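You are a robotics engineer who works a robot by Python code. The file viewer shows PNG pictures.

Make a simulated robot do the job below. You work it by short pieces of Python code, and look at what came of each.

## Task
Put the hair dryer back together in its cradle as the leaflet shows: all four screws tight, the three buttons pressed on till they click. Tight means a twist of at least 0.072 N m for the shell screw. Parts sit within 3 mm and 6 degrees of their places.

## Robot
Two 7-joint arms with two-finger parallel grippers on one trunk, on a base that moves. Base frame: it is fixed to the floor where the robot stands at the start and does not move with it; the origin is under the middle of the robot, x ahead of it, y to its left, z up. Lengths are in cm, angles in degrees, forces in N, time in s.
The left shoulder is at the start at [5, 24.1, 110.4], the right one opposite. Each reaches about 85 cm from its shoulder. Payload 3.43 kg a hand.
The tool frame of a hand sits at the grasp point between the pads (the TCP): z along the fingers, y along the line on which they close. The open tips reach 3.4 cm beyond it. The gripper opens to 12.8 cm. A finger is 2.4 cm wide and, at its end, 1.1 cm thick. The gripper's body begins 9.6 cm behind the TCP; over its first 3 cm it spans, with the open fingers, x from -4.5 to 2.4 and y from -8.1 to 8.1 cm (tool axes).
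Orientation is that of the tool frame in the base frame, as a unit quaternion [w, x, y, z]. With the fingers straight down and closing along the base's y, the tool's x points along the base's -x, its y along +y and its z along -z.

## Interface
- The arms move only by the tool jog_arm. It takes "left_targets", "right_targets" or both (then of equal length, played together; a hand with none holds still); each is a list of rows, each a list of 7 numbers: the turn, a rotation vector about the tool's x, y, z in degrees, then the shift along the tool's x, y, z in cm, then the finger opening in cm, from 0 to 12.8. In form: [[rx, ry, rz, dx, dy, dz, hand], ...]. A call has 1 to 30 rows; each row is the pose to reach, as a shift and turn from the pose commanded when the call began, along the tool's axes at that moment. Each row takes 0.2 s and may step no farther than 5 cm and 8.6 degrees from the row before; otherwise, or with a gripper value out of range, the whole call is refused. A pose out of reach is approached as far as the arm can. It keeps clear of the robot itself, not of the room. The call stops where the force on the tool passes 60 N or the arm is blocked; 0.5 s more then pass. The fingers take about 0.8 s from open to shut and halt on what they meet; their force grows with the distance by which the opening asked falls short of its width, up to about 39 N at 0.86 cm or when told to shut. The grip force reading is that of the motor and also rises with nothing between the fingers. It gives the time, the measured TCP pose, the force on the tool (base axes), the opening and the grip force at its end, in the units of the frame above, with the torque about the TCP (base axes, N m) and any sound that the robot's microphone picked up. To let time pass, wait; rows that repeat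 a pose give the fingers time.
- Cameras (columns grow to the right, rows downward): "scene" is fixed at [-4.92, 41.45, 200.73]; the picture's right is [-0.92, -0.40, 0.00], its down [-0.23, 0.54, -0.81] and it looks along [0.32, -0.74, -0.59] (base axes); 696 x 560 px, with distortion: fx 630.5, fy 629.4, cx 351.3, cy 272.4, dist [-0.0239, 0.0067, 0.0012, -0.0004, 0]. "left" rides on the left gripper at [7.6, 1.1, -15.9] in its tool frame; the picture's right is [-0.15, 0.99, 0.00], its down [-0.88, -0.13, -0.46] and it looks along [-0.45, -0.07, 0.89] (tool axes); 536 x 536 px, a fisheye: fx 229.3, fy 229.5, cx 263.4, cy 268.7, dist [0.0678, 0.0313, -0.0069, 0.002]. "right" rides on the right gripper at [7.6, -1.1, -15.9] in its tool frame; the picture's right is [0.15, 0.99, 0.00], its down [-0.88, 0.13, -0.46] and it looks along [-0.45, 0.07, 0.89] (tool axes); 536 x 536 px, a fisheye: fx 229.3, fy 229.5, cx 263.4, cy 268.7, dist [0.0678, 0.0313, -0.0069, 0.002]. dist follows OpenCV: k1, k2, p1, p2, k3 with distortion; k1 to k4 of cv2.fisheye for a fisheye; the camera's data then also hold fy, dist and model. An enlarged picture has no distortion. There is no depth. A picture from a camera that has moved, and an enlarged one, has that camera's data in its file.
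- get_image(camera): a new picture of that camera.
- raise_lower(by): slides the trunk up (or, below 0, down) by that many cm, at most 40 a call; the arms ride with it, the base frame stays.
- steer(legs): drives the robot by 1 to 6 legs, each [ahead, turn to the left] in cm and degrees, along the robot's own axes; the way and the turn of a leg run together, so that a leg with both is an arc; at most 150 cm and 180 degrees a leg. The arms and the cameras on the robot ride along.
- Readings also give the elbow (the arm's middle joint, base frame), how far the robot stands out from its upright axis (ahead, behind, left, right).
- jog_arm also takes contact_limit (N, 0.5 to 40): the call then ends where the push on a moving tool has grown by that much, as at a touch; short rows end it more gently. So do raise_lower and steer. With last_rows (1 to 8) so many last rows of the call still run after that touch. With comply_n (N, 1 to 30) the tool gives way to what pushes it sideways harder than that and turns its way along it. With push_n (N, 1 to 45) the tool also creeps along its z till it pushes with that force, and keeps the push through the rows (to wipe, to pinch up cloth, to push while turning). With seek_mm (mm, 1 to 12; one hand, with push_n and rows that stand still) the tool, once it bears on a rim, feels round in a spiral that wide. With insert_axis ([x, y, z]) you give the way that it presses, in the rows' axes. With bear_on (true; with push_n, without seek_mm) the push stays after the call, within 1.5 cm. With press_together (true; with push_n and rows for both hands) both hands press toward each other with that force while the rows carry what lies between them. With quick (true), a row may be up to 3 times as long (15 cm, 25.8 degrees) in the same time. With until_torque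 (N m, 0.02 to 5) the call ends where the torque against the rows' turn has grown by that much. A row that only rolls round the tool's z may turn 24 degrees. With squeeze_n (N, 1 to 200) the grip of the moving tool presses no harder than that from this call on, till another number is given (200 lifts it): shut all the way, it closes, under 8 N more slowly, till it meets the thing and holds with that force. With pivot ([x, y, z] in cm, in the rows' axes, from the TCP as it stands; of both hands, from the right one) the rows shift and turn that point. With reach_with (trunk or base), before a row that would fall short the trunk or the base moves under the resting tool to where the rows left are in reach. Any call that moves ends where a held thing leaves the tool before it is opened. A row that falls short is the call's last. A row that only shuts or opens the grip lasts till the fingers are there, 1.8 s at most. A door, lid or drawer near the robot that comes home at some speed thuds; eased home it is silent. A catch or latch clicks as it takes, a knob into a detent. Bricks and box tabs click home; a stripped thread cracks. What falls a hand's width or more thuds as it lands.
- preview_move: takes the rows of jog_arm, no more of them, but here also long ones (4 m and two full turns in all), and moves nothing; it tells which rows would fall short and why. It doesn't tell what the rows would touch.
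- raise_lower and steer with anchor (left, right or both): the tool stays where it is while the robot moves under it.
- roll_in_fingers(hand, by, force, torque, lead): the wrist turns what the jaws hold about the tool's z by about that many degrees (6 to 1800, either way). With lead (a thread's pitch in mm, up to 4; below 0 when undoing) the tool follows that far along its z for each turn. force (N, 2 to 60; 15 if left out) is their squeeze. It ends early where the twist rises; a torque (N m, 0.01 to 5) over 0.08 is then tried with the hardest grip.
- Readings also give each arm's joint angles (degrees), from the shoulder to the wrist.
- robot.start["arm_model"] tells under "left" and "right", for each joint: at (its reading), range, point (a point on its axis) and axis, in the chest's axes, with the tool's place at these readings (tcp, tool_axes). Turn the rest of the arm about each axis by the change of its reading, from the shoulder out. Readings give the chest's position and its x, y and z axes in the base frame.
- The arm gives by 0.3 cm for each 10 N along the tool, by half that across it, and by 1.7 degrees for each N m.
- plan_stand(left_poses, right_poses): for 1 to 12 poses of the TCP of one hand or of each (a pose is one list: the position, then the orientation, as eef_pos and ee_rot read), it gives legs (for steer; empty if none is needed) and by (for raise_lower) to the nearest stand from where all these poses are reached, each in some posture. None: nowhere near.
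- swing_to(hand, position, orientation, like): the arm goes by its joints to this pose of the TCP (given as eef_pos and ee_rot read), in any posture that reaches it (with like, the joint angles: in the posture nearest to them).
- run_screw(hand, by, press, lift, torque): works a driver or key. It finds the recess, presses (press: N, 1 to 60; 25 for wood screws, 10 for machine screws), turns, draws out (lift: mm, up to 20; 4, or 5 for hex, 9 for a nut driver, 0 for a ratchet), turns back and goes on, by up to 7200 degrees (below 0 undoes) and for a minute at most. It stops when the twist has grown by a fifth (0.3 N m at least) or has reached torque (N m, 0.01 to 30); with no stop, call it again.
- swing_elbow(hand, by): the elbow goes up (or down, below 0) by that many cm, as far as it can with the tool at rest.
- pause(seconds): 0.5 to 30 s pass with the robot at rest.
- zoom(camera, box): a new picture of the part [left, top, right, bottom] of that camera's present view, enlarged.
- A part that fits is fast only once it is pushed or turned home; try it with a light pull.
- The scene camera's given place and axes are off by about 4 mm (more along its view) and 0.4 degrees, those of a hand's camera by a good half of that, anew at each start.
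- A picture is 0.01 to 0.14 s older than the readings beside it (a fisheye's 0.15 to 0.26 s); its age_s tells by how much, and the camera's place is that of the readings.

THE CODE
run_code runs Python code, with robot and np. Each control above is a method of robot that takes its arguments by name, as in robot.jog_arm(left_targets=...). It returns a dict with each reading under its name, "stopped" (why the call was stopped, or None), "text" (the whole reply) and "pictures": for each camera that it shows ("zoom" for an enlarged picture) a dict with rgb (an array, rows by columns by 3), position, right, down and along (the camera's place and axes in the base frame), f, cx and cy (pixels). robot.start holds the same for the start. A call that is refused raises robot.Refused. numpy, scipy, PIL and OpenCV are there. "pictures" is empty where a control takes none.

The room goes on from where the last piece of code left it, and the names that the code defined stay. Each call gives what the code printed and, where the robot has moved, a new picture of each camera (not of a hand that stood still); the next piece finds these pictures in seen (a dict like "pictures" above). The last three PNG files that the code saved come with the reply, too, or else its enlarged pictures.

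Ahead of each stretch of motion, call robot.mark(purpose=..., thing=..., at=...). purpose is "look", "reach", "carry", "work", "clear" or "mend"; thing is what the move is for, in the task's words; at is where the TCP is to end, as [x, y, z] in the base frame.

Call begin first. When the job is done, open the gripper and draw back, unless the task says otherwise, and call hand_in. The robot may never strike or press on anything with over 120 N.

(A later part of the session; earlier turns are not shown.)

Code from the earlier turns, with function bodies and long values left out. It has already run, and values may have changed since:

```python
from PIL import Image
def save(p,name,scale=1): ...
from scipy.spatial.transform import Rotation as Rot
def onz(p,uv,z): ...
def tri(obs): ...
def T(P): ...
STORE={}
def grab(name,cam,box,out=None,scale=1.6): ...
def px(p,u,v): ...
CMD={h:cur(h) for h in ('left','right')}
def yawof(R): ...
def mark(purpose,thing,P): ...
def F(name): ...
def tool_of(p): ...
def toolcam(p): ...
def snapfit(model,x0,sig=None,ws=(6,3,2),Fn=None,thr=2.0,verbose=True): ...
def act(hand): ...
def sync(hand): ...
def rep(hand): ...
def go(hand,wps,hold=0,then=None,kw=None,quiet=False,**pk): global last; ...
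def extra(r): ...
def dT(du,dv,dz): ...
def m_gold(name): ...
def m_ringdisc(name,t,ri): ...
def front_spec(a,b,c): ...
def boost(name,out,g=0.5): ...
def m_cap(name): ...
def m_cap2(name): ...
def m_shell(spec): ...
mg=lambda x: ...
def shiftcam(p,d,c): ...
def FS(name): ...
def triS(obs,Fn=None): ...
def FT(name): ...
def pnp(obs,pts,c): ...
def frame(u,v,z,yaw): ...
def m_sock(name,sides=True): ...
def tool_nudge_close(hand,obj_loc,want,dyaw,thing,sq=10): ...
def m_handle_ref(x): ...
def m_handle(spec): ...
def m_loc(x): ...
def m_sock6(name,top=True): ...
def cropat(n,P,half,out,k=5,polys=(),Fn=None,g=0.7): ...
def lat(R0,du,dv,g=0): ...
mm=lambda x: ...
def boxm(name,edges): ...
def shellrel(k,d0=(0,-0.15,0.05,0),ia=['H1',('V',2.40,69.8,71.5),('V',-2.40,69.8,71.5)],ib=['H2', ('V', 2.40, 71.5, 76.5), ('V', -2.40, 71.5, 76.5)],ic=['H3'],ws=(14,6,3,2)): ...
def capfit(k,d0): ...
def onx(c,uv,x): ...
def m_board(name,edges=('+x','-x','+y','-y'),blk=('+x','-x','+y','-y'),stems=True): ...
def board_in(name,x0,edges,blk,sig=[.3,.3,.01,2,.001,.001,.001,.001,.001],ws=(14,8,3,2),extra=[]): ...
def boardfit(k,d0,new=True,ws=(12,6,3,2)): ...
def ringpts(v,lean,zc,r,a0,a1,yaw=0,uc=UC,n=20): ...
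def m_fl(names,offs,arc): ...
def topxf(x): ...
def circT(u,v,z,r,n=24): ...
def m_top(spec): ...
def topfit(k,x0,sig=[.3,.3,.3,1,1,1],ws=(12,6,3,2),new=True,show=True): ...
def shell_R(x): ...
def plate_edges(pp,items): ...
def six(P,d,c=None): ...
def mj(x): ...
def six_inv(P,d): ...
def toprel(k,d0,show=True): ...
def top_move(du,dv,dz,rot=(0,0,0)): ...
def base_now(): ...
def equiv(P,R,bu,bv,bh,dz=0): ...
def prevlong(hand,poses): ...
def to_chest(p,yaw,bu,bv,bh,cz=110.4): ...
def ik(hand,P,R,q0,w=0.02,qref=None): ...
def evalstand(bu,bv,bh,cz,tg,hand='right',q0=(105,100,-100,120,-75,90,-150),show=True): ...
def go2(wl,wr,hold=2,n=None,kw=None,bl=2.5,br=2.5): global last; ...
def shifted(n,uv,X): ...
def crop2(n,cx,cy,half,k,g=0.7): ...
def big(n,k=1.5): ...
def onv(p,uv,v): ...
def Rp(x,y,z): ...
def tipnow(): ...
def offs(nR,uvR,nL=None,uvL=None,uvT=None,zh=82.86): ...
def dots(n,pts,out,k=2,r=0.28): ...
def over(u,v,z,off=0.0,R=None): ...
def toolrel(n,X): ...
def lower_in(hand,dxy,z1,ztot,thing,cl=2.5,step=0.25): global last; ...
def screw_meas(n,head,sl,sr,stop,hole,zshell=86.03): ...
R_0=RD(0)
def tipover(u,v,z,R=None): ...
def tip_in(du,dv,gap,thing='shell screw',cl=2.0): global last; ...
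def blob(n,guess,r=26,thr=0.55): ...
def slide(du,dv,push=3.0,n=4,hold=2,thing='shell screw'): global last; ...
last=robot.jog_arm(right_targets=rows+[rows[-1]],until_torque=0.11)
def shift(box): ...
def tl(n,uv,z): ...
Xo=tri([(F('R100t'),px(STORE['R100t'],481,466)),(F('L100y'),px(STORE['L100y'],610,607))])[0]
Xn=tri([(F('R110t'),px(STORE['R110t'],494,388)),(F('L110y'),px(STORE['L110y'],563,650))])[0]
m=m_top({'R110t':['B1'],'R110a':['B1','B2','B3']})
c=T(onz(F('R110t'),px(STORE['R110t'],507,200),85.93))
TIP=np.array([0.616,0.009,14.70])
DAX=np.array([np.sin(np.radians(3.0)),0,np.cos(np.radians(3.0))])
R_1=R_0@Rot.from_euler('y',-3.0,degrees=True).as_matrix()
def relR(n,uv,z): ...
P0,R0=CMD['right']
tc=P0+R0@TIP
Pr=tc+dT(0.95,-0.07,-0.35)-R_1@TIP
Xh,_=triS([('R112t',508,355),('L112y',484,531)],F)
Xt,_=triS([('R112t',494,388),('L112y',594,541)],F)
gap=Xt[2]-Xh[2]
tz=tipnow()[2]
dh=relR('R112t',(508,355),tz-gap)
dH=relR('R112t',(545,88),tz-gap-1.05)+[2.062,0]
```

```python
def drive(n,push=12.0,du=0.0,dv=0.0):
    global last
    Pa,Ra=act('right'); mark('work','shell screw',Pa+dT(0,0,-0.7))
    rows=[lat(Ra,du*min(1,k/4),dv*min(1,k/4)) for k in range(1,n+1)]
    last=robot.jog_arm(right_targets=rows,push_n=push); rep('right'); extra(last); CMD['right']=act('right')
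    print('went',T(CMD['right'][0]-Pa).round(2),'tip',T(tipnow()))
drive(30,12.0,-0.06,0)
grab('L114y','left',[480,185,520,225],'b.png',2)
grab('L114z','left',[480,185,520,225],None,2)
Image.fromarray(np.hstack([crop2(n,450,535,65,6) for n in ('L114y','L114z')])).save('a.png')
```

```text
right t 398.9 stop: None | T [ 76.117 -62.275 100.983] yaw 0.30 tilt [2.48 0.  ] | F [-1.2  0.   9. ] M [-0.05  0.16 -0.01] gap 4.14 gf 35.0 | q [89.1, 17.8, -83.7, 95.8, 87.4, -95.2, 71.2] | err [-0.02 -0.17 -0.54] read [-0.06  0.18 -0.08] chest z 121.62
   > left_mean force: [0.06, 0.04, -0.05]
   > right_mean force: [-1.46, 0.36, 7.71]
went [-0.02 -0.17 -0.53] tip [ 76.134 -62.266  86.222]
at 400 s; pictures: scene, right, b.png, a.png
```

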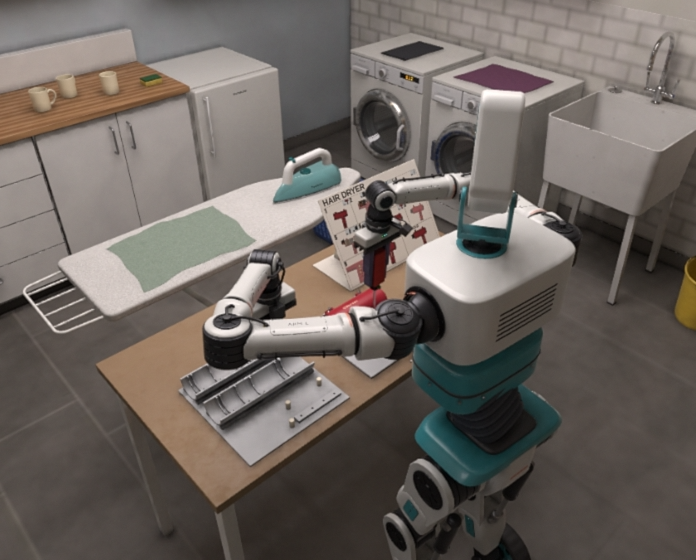

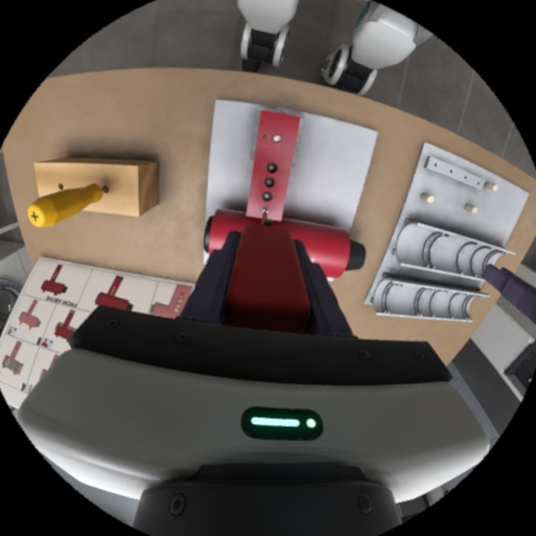

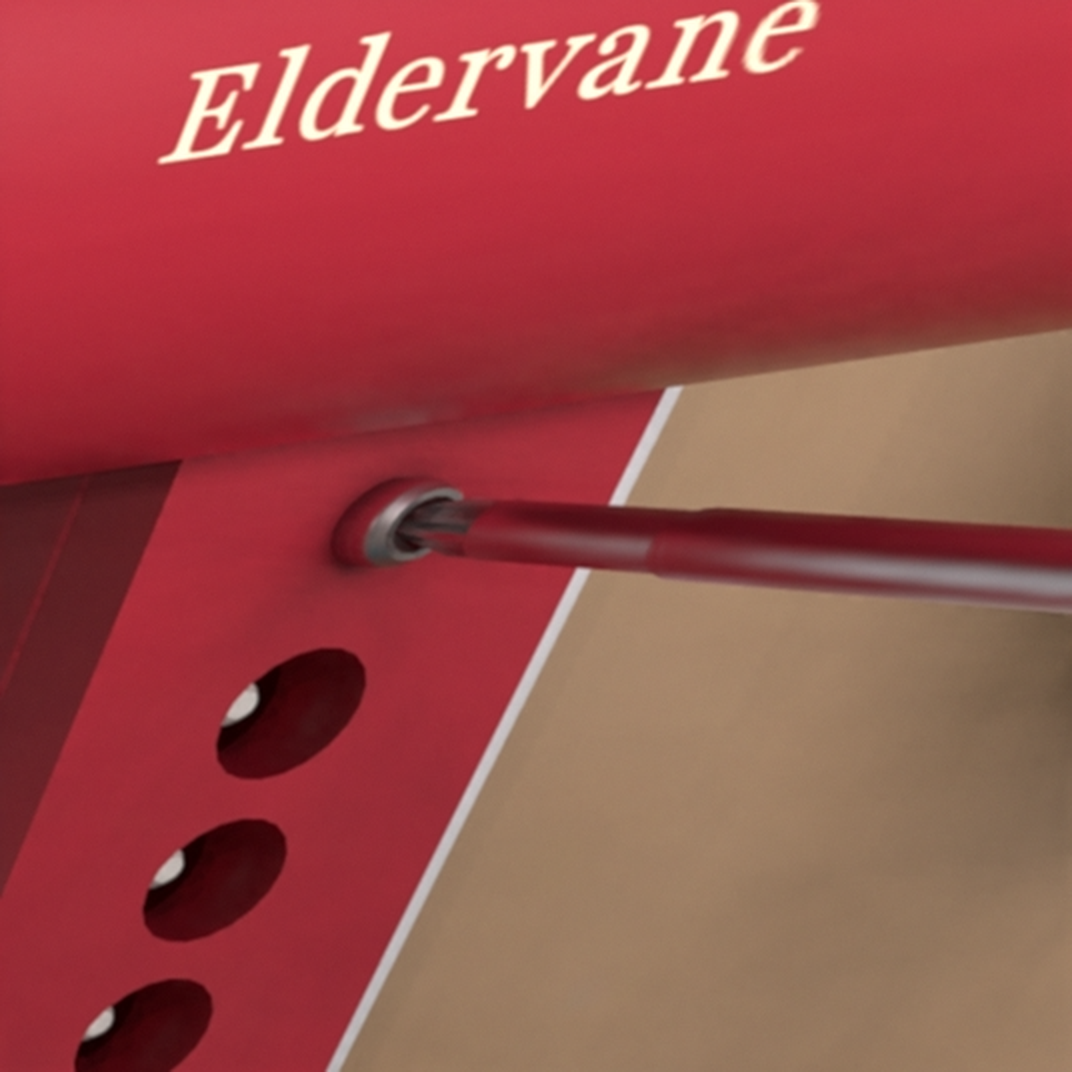

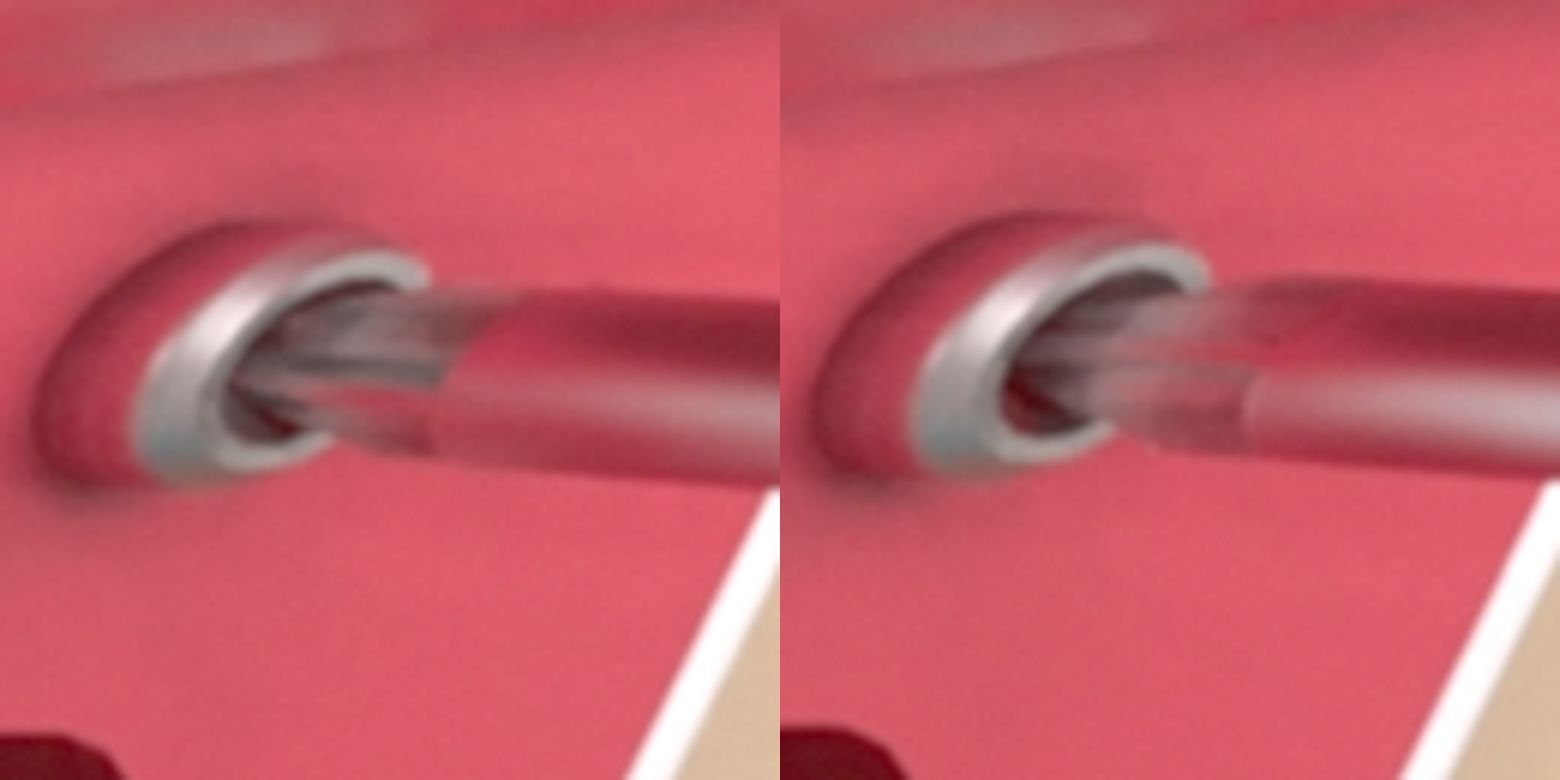

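```python
grab('L115a','left',[480,185,520,225],None,2)
grab('R115t','right',[235,190,300,255],'b.png',2)
grab('L115b','left',[480,185,520,225],None,2)
Image.fromarray(np.hstack([crop2(n,450,535,55,5) for n in ('L114z','L115a','L115b')])).save('a.png')
```

```text
at 402 s; pictures: b.png, a.png
```

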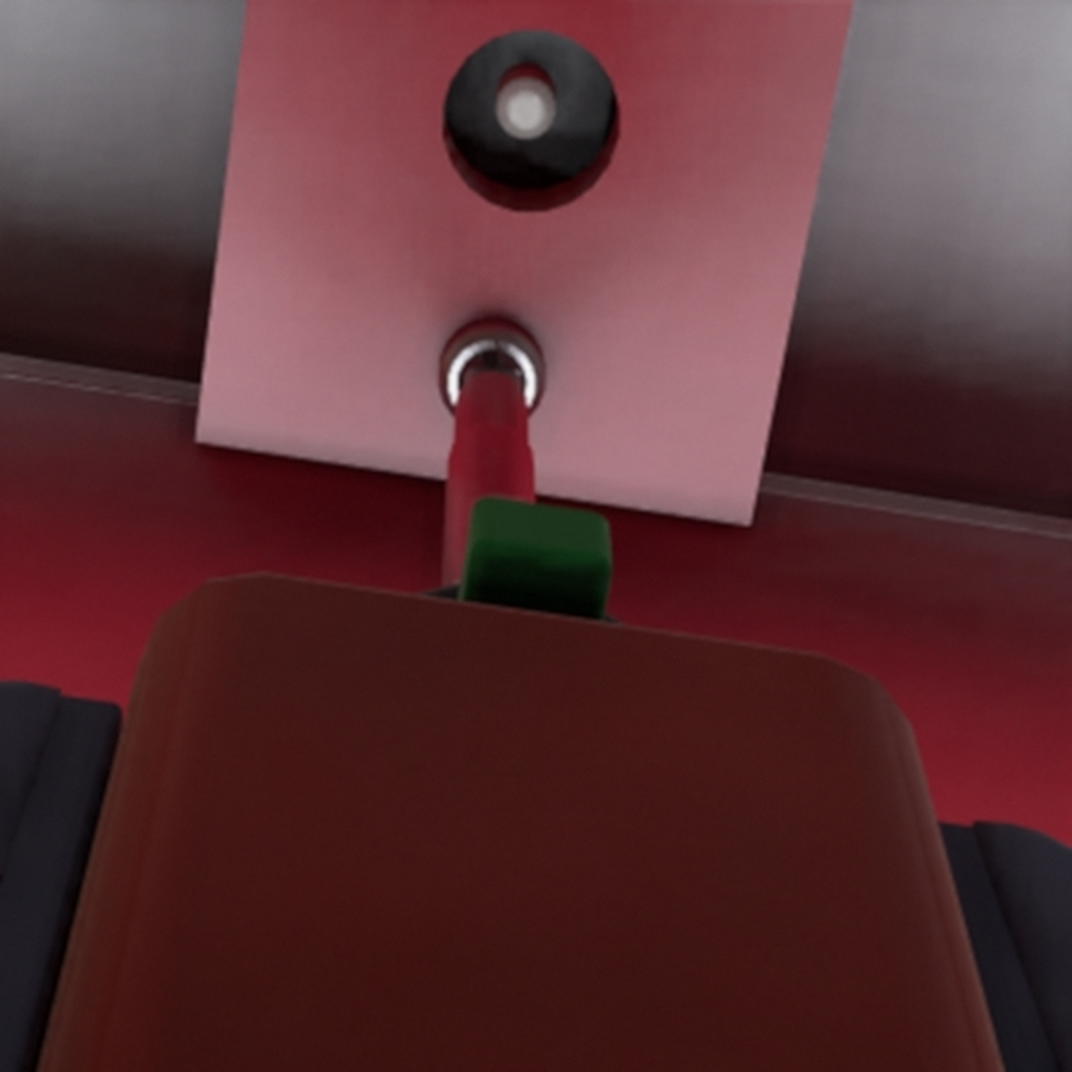

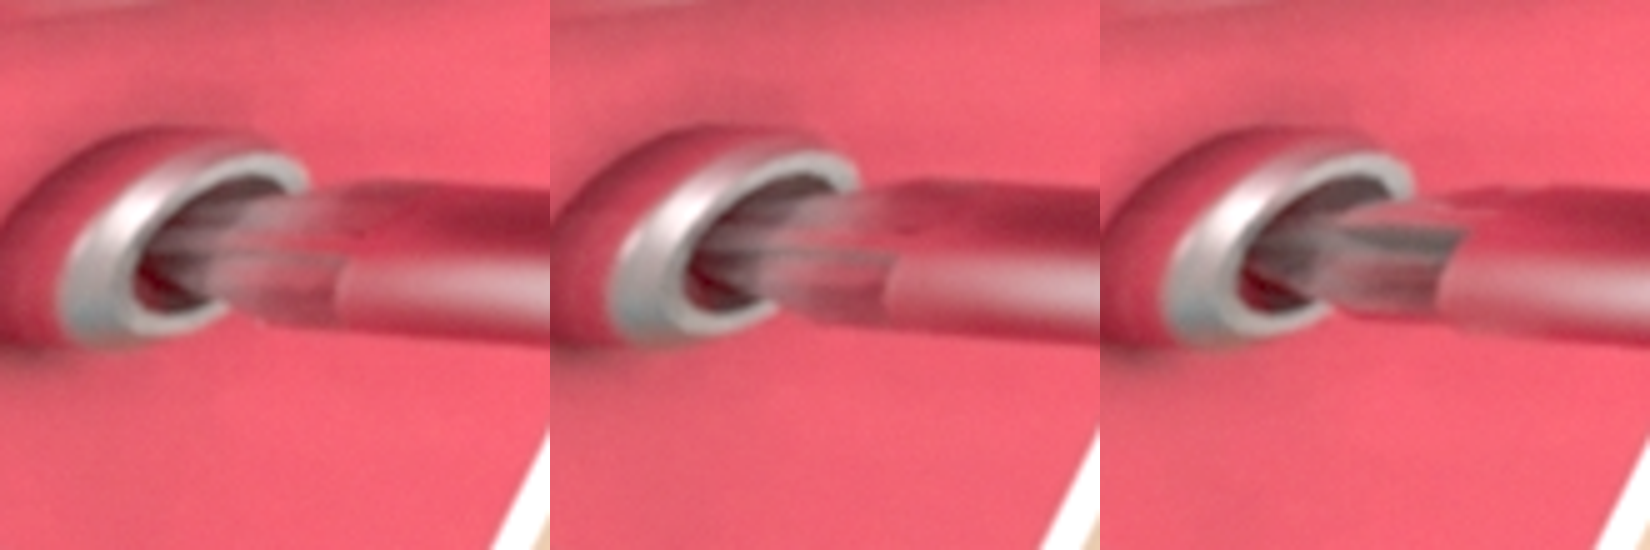

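```python
Pa,Ra=CMD['right']; mark('mend','shell screw',Pa+dT(0,0,1.0))
def vrow(Ra,z,du=0,dv=0,roll=0):
    rv=np.degrees(Rot.from_rotvec(np.radians(roll)*DAX).as_rotvec()); Rr=Rot.from_rotvec(np.radians(roll)*DAX).as_matrix()
    return [float(x) for x in np.r_[rv,Ra.T@dT(du,dv,z)+TIP-Rr@TIP,0]]
last=robot.jog_arm(right_targets=[vrow(Ra,z) for z in (0.4,0.8,1.2,1.5,1.5,1.5)])
sync('right'); rep('right'); extra(last); print('tip',T(tipnow()))
grab('L116a','left',[480,185,520,225],None,2)
grab('R116t','right',[235,190,300,255],'b.png',2)
Image.fromarray(np.hstack([crop2('L116a',480,535,80,5),crop2('R116t',495,365,40,10)])).save('a.png')
```

```text
right t 403.3 stop: None | T [ 76.081 -62.314 101.694] yaw 0.03 tilt [ 2.77 -0.1 ] | F [-0.4  0.1 -3.9] M [ 0.   -0.01 -0.02] gap 4.18 gf 36.3 | q [89.9, 17.8, -83.0, 96.4, 88.0, -96.2, 72.0] | err [0. 0. 0.] read [-0.06  0.01 -0.02] chest z 121.54
   > left_mean force: [0.08, 0.09, 0.13]
   > right_mean force: [-0.31, 0.08, -3.38]
tip [ 76.176 -62.331  86.981]
at 403 s; pictures: scene, right, b.png, a.png
```

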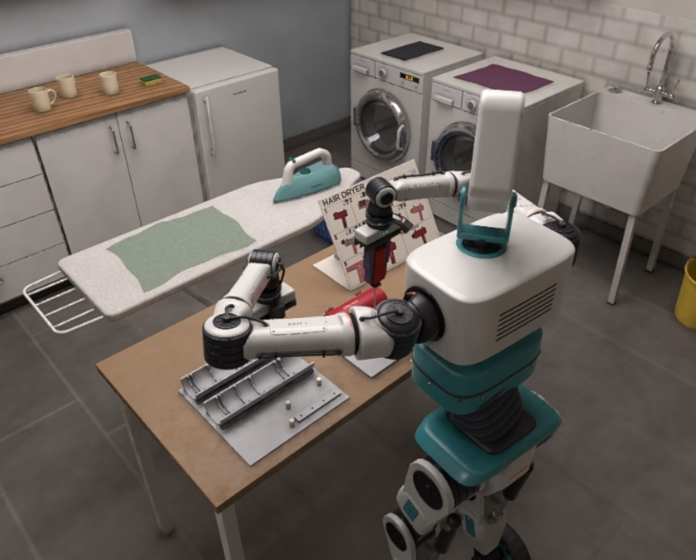

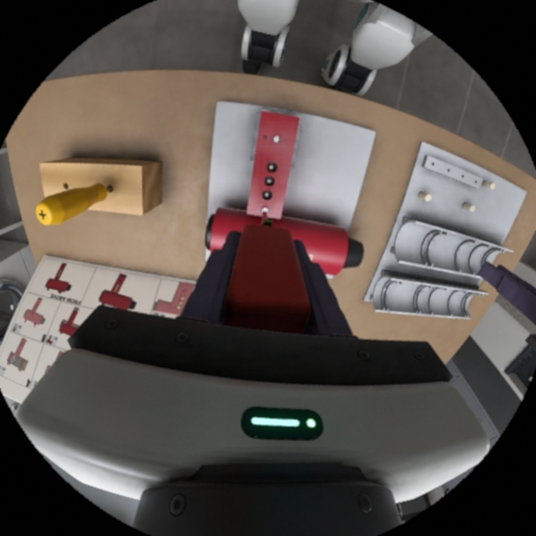

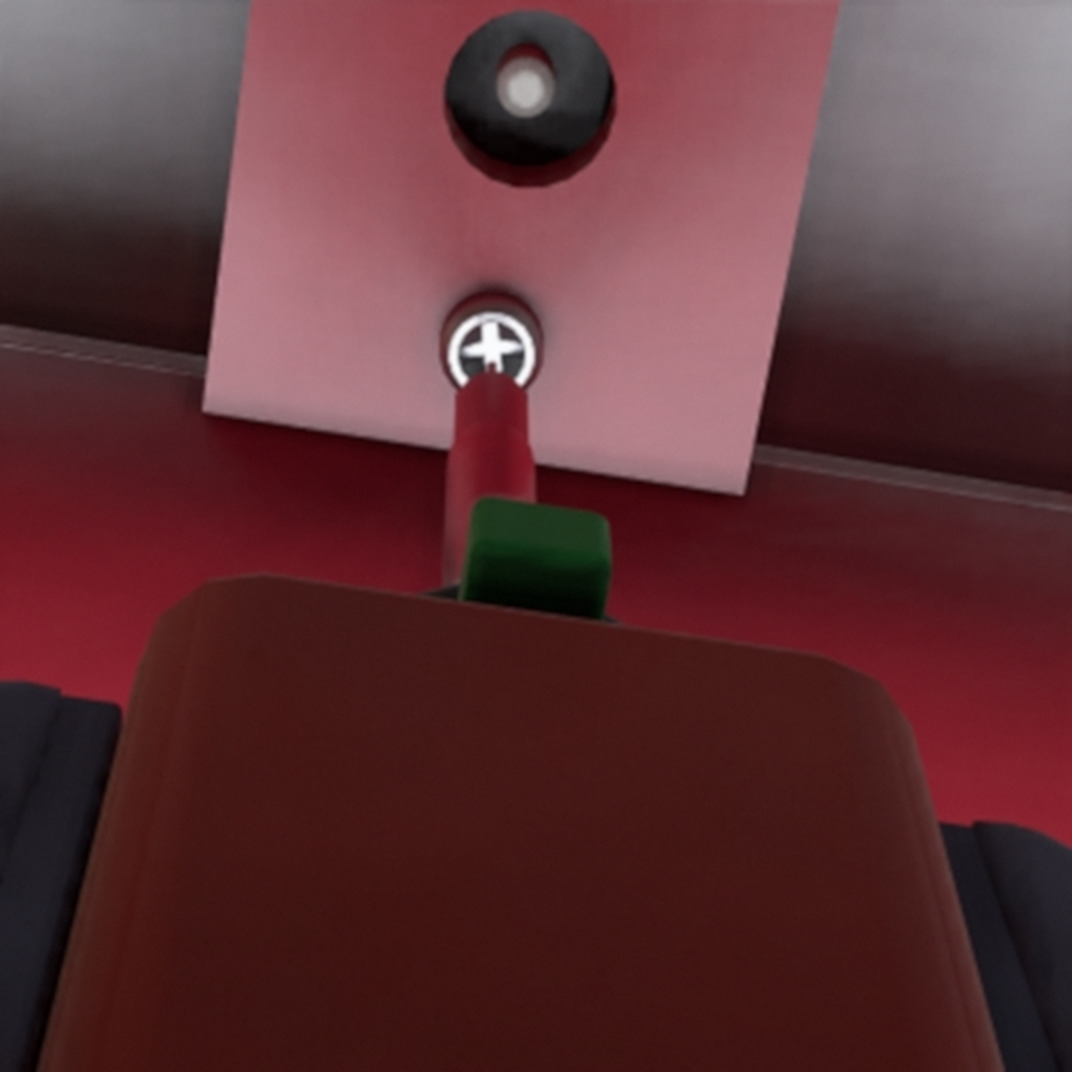

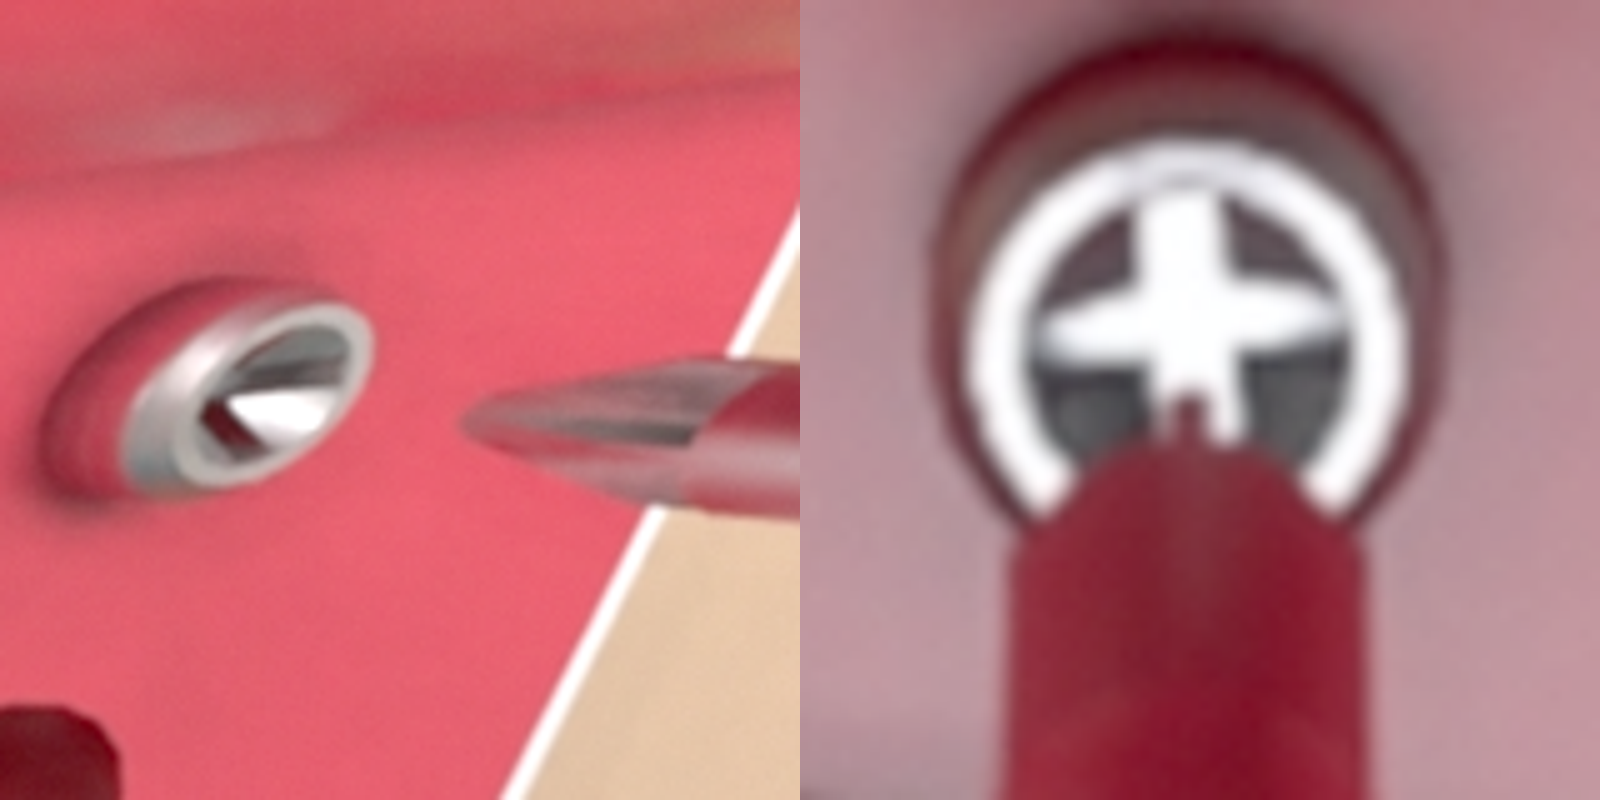

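```python
dh=relR('R116t',(492,356),tipnow()[2]-0.6); print(dh)
tip_in(0.6*dh[0],0.6*dh[1],0.65)
def twist_check(maxdeg=16,step=1.0,lim=0.10,push=3.0):
    global last
    Pa,Ra=act('right'); mark('work','shell screw',Pa)
    rows=[vrow(Ra,0,roll=step*k) for k in range(1,int(maxdeg/step)+1)]
    last=robot.jog_arm(right_targets=rows,until_torque=lim,push_n=push); sync('right'); rep('right'); extra(last)
    print('turned',round(yawof(Ra)-yawof(CMD['right'][1]),2),'tip',T(tipnow()))
grab('L117a','left',[480,185,520,225],None,2)
twist_check()
grab('L117b','left',[480,185,520,225],None,2); grab('R117t','right',[235,190,300,255],None,2)
Image.fromarray(np.hstack([crop2('L117a',450,535,55,5),crop2('L117b',450,535,55,5),crop2('R117t',495,375,55,5)])).save('a.png')
```

```text
[-0.022 -0.03 ]
right t 405.7 stop: stopped in row 9 (right hand): the force on the tool changed by as much as was asked; the commanded pose now lies on the row's line, as far along as the tool got | T [ 76.014 -62.209 100.956] yaw 0.08 tilt [ 2.65 -0.12] | F [-0.7  0.2 -1.9] M [ 0.   -0.01  0.04] gap 4.18 gf 37.0 | q [88.9, 17.9, -83.6, 96.4, 87.0, -95.4, 71.8] | err [0. 0. 0.] read [ 0.01  0.07 -0.15] chest z 121.53
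   > stopped in row 9 (right hand): the force on the tool changed by as much as was asked; the commanded pose now lies on the row's line, as far along as the tool got
went [-0.07  0.11 -0.74] tip [ 76.079 -62.231  86.243]
right t 409.1 stop: None | T [ 75.993 -62.29  100.902] yaw -15.69 tilt [ 2.91 -0.79] | F [ 0.4 -0.  -0.1] M [-0.03  0.02  0.01] gap 4.18 gf 36.5 | q [88.6, 17.5, -83.2, 96.4, 86.4, -96.3, 88.0] | err [0. 0. 0.] read [-0.03  0.17 -0.06] chest z 121.54
turned 15.76 tip [ 76.148 -62.318  86.19 ]
at 409 s; pictures: scene, right, a.png
```

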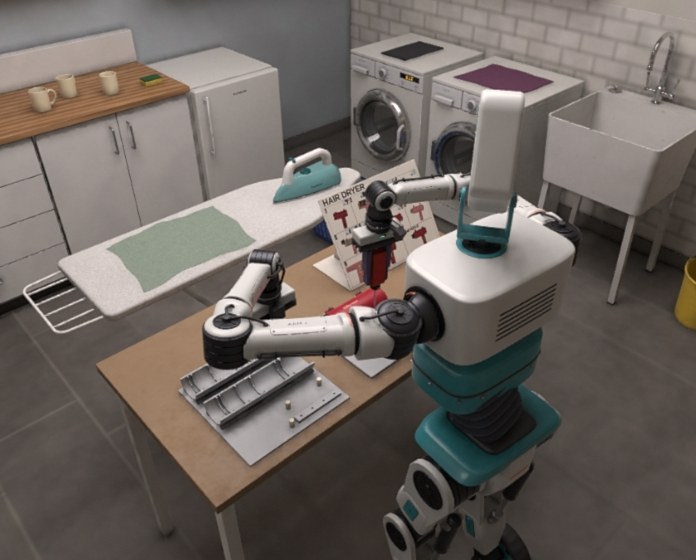

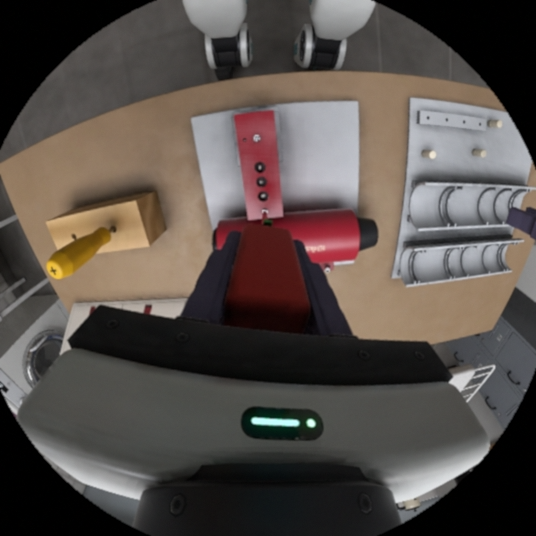

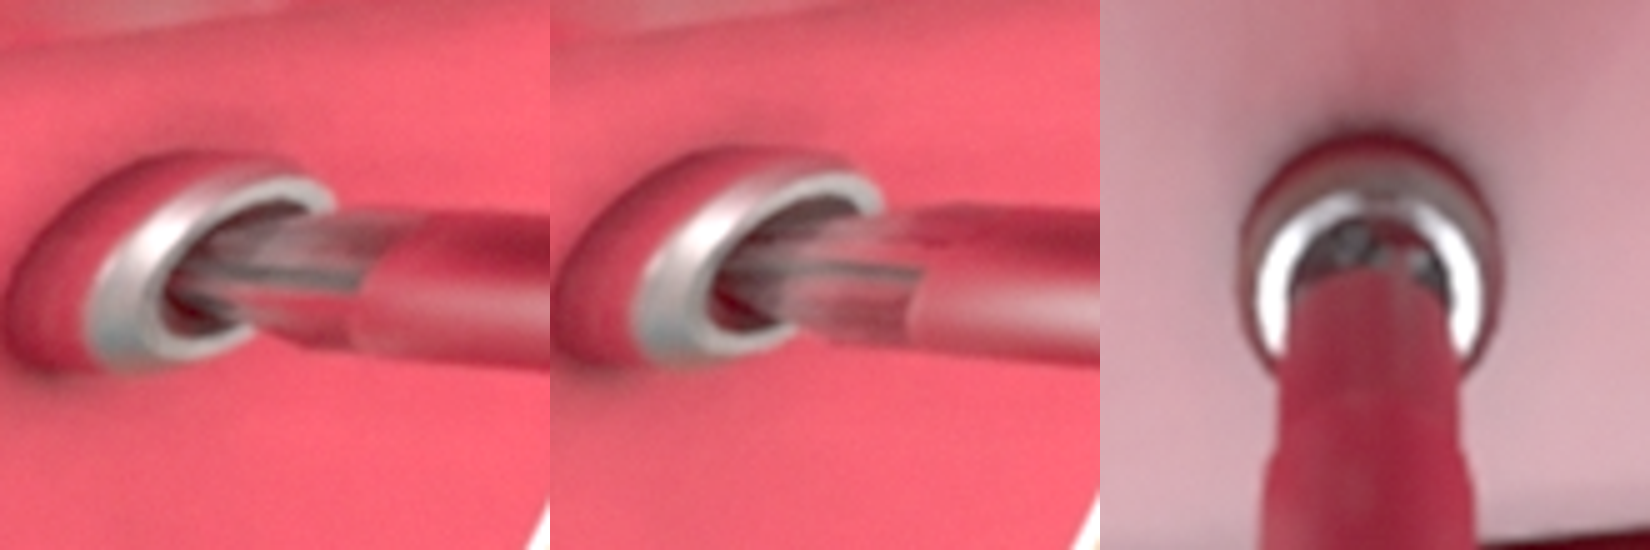

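```python
grab('R118t','right',[252,198,282,228],None,2); grab('L118a','left',[488,195,508,215],None,2)
print(STORE['R118t']['f'],STORE['L118a']['f'])
Image.fromarray(np.hstack([crop2('R118t',500,440,40,10,g=0.5),crop2('R115t',495,370,40,10,g=0.5)])).save('a.png')
save(STORE['R118t'],'b.png',2); save(STORE['L118a'],'c.png',2)
```

```text
1999.5 1999.5
at 409 s; pictures: a.png, b.png, c.png
```

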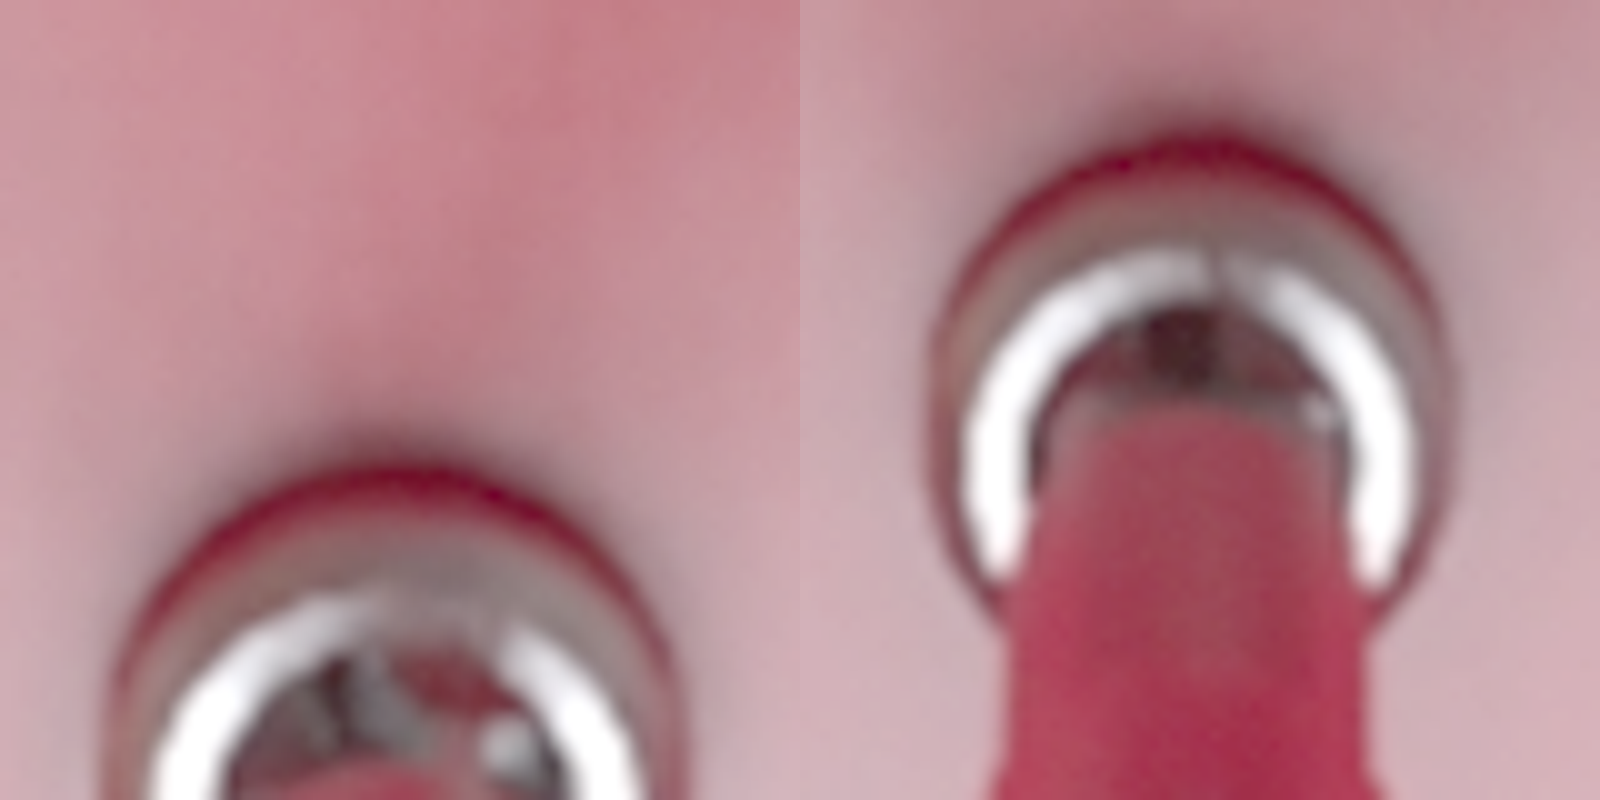

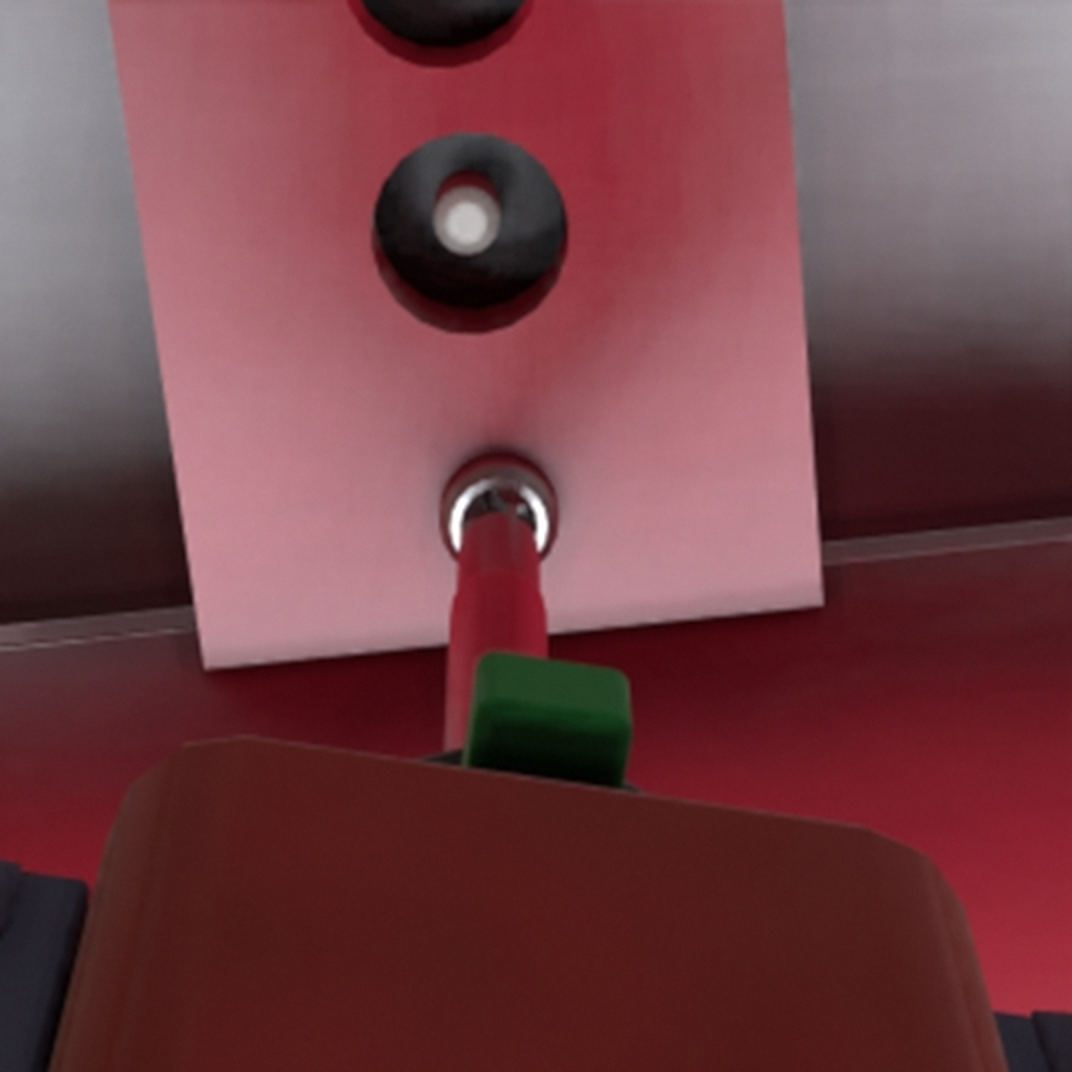

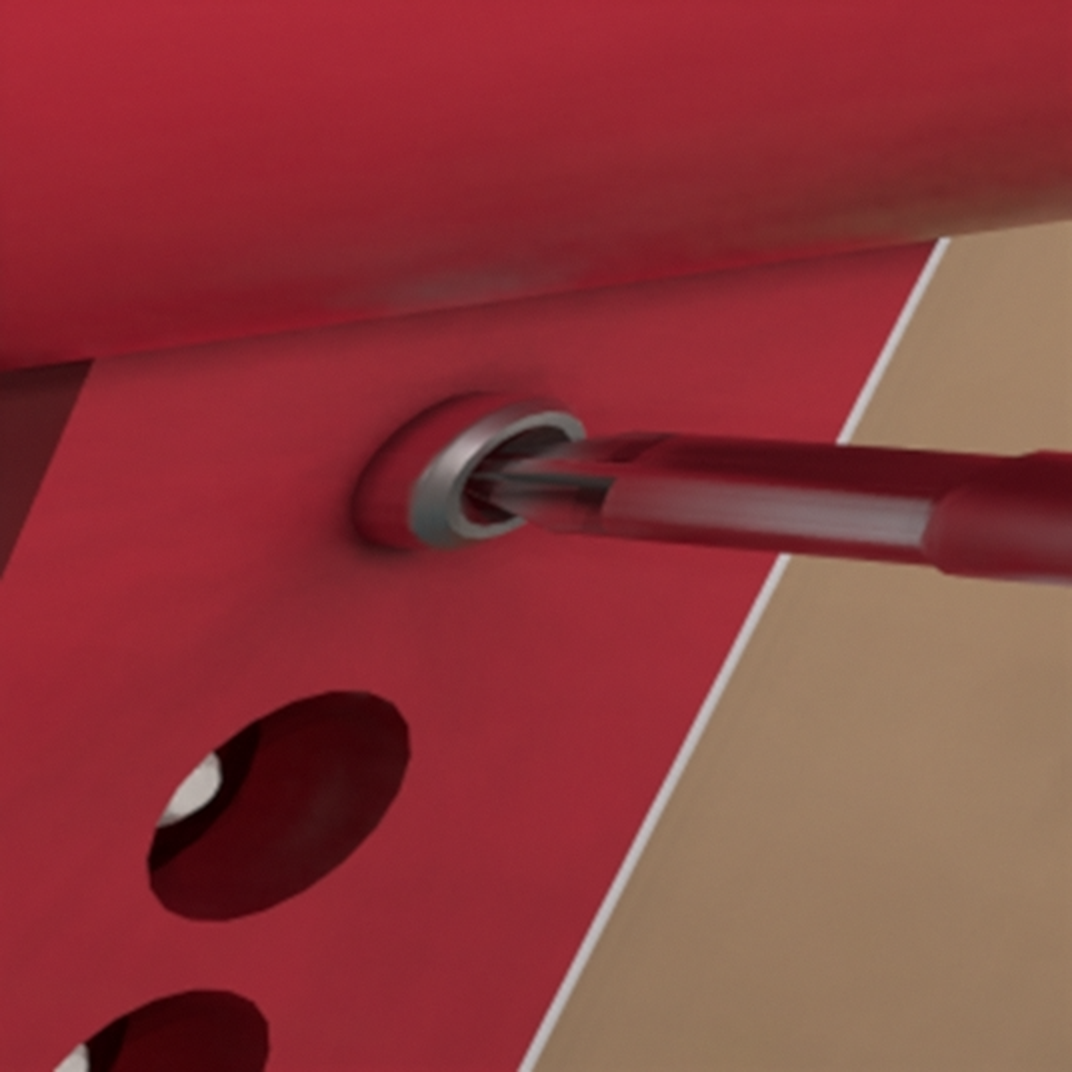

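```python
Pa,Ra=act('right'); mark('mend','shell screw',Pa)
angs=[2,5,9,13,17,21,25,29,33,37,40,43,45,47,49,51,52,52,52]
last=robot.jog_arm(right_targets=[vrow(Ra,0,roll=a) for a in angs],until_torque=0.08,push_n=3.5); sync('right'); rep('right'); extra(last)
print('turned',round(yawof(Ra)-yawof(CMD['right'][1]),2),'tip',T(tipnow()))
grab('R119t','right',[252,198,282,228],None,2); grab('L119a','left',[488,195,508,215],None,2)
Image.fromarray(np.hstack([crop2('R119t',500,510,40,10,g=0.5),crop2('L119a',530,470,100,4,g=0.6)])).save('a.png')
```

```text
right t 413.1 stop: None | T [ 76.217 -62.023 100.724] yaw -67.82 tilt [ 1.27 -2.65] | F [1.7 0.8 1.9] M [ 0.05 -0.11 -0.01] gap 4.18 gf 37.1 | q [87.2, 15.2, -81.7, 93.4, 85.7, -99.9, 139.2] | err [0. 0. 0.] read [-0.23 -0.16 -0.02] chest z 121.54
   > left_mean force: [-0.2, -0.18, -0.51]
   > right_mean force: [0.85, 0.35, 0.56]
turned 52.13 tip [ 76.32  -62.129  86.011]
at 413 s; pictures: scene, right, a.png
```

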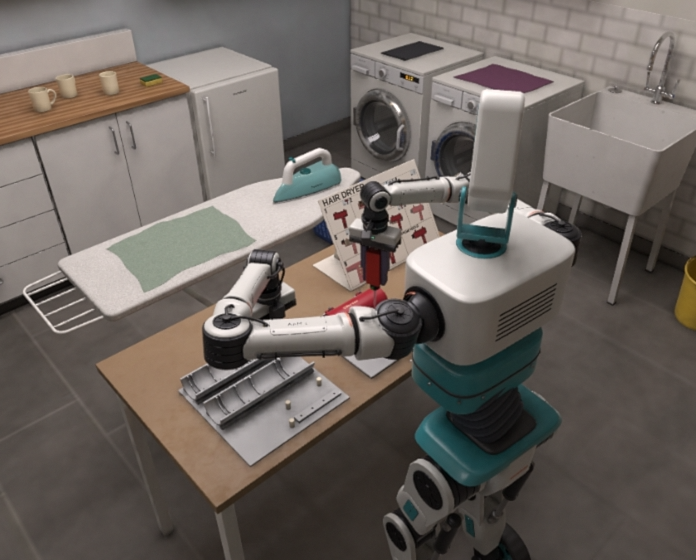

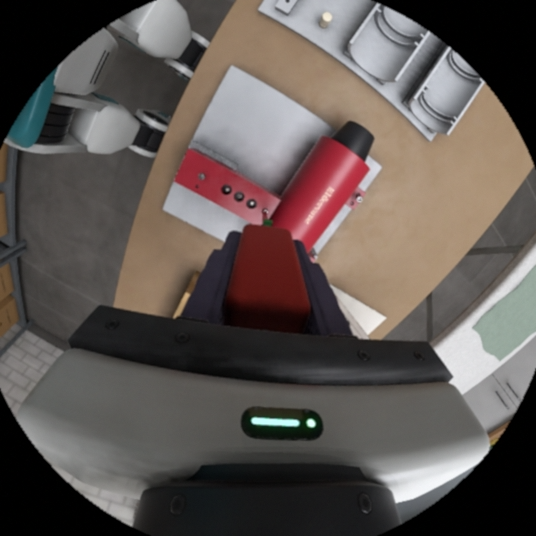

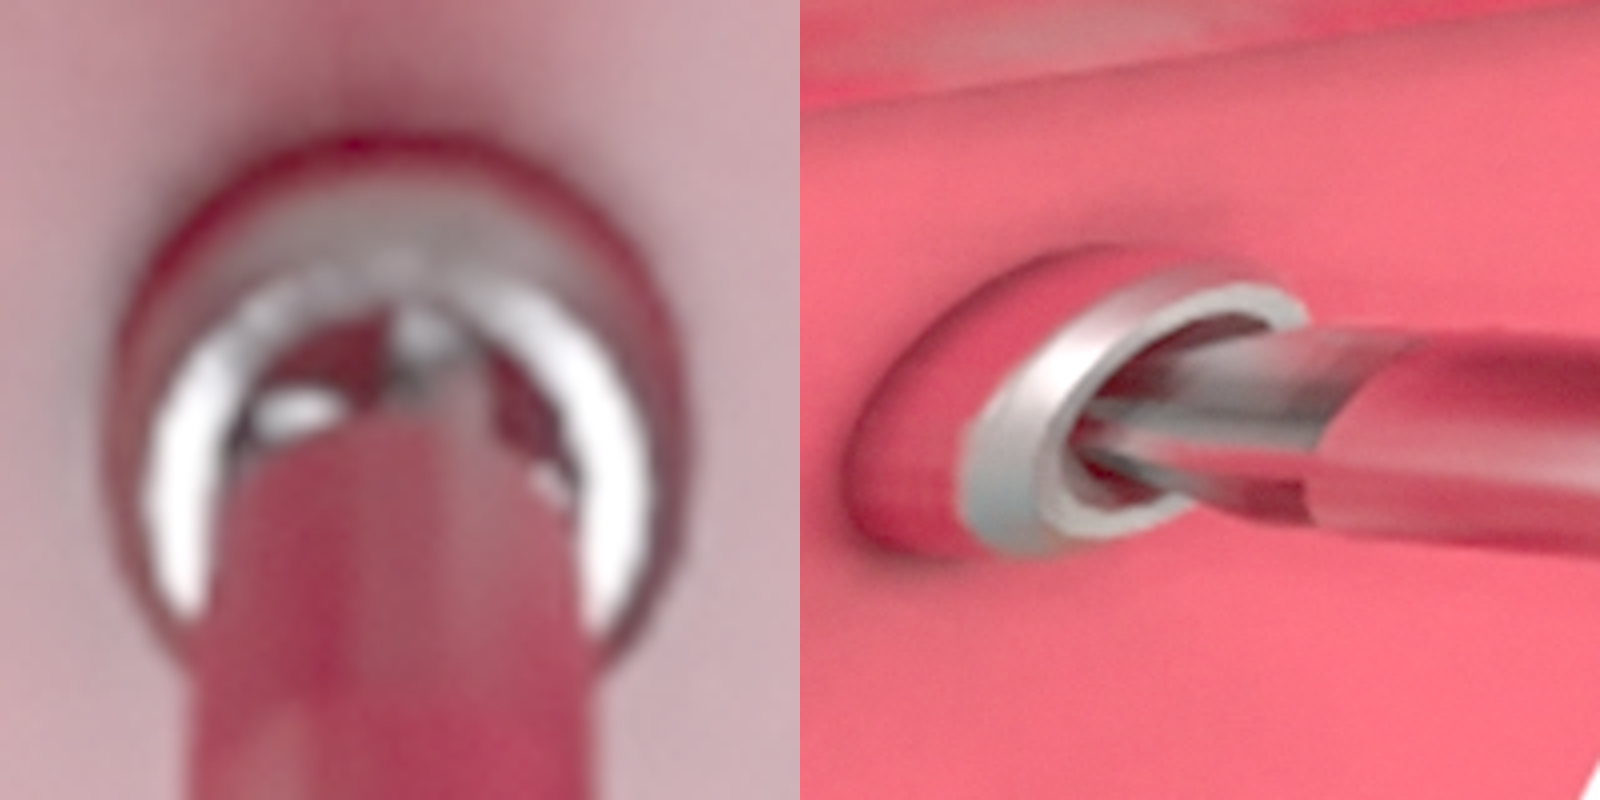

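```python
def twist_check(maxdeg=15,step=0.75,lim=0.10,push=4.0,du=0,dv=0):
    global last
    Pa,Ra=act('right'); mark('work','shell screw',Pa)
    rows=[vrow(Ra,0,du,dv,roll=step*k) for k in range(1,int(maxdeg/step)+1)]
    last=robot.jog_arm(right_targets=rows,until_torque=lim,push_n=push); sync('right'); rep('right'); extra(last)
    print('turned',round(yawof(Ra)-yawof(CMD['right'][1]),2),'tip',T(tipnow()))
twist_check(du=0.05,dv=0.02)
grab('R120t','right',[252,198,282,228],None,2); grab('L120a','left',[488,195,508,215],None,2)
Image.fromarray(np.hstack([crop2('R120t',500,510,40,10,g=0.5),crop2('L120a',530,470,100,4,g=0.6)])).save('a.png')
```

```text
right t 416.9 stop: stopped in row 10 (right hand): the torque grew by the amount asked; the commanded pose is now the measured one | T [ 76.101 -61.993 100.822] yaw -74.23 tilt [ 0.92 -3.  ] | F [ 0.1  0.7 -2.9] M [ 0.03 -0.01  0.08] gap 4.18 gf 37.2 | q [87.1, 14.7, -81.5, 92.8, 85.7, -100.5, 145.5] | err [0. 0. 0.] read [-0.09 -0.12 -0.12] chest z 121.53
   > stopped in row 10 (right hand): the torque grew by the amount asked; the commanded pose is now the measured one
turned 6.41 tip [ 76.179 -62.169  86.11 ]
at 417 s; pictures: scene, right, a.png
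```

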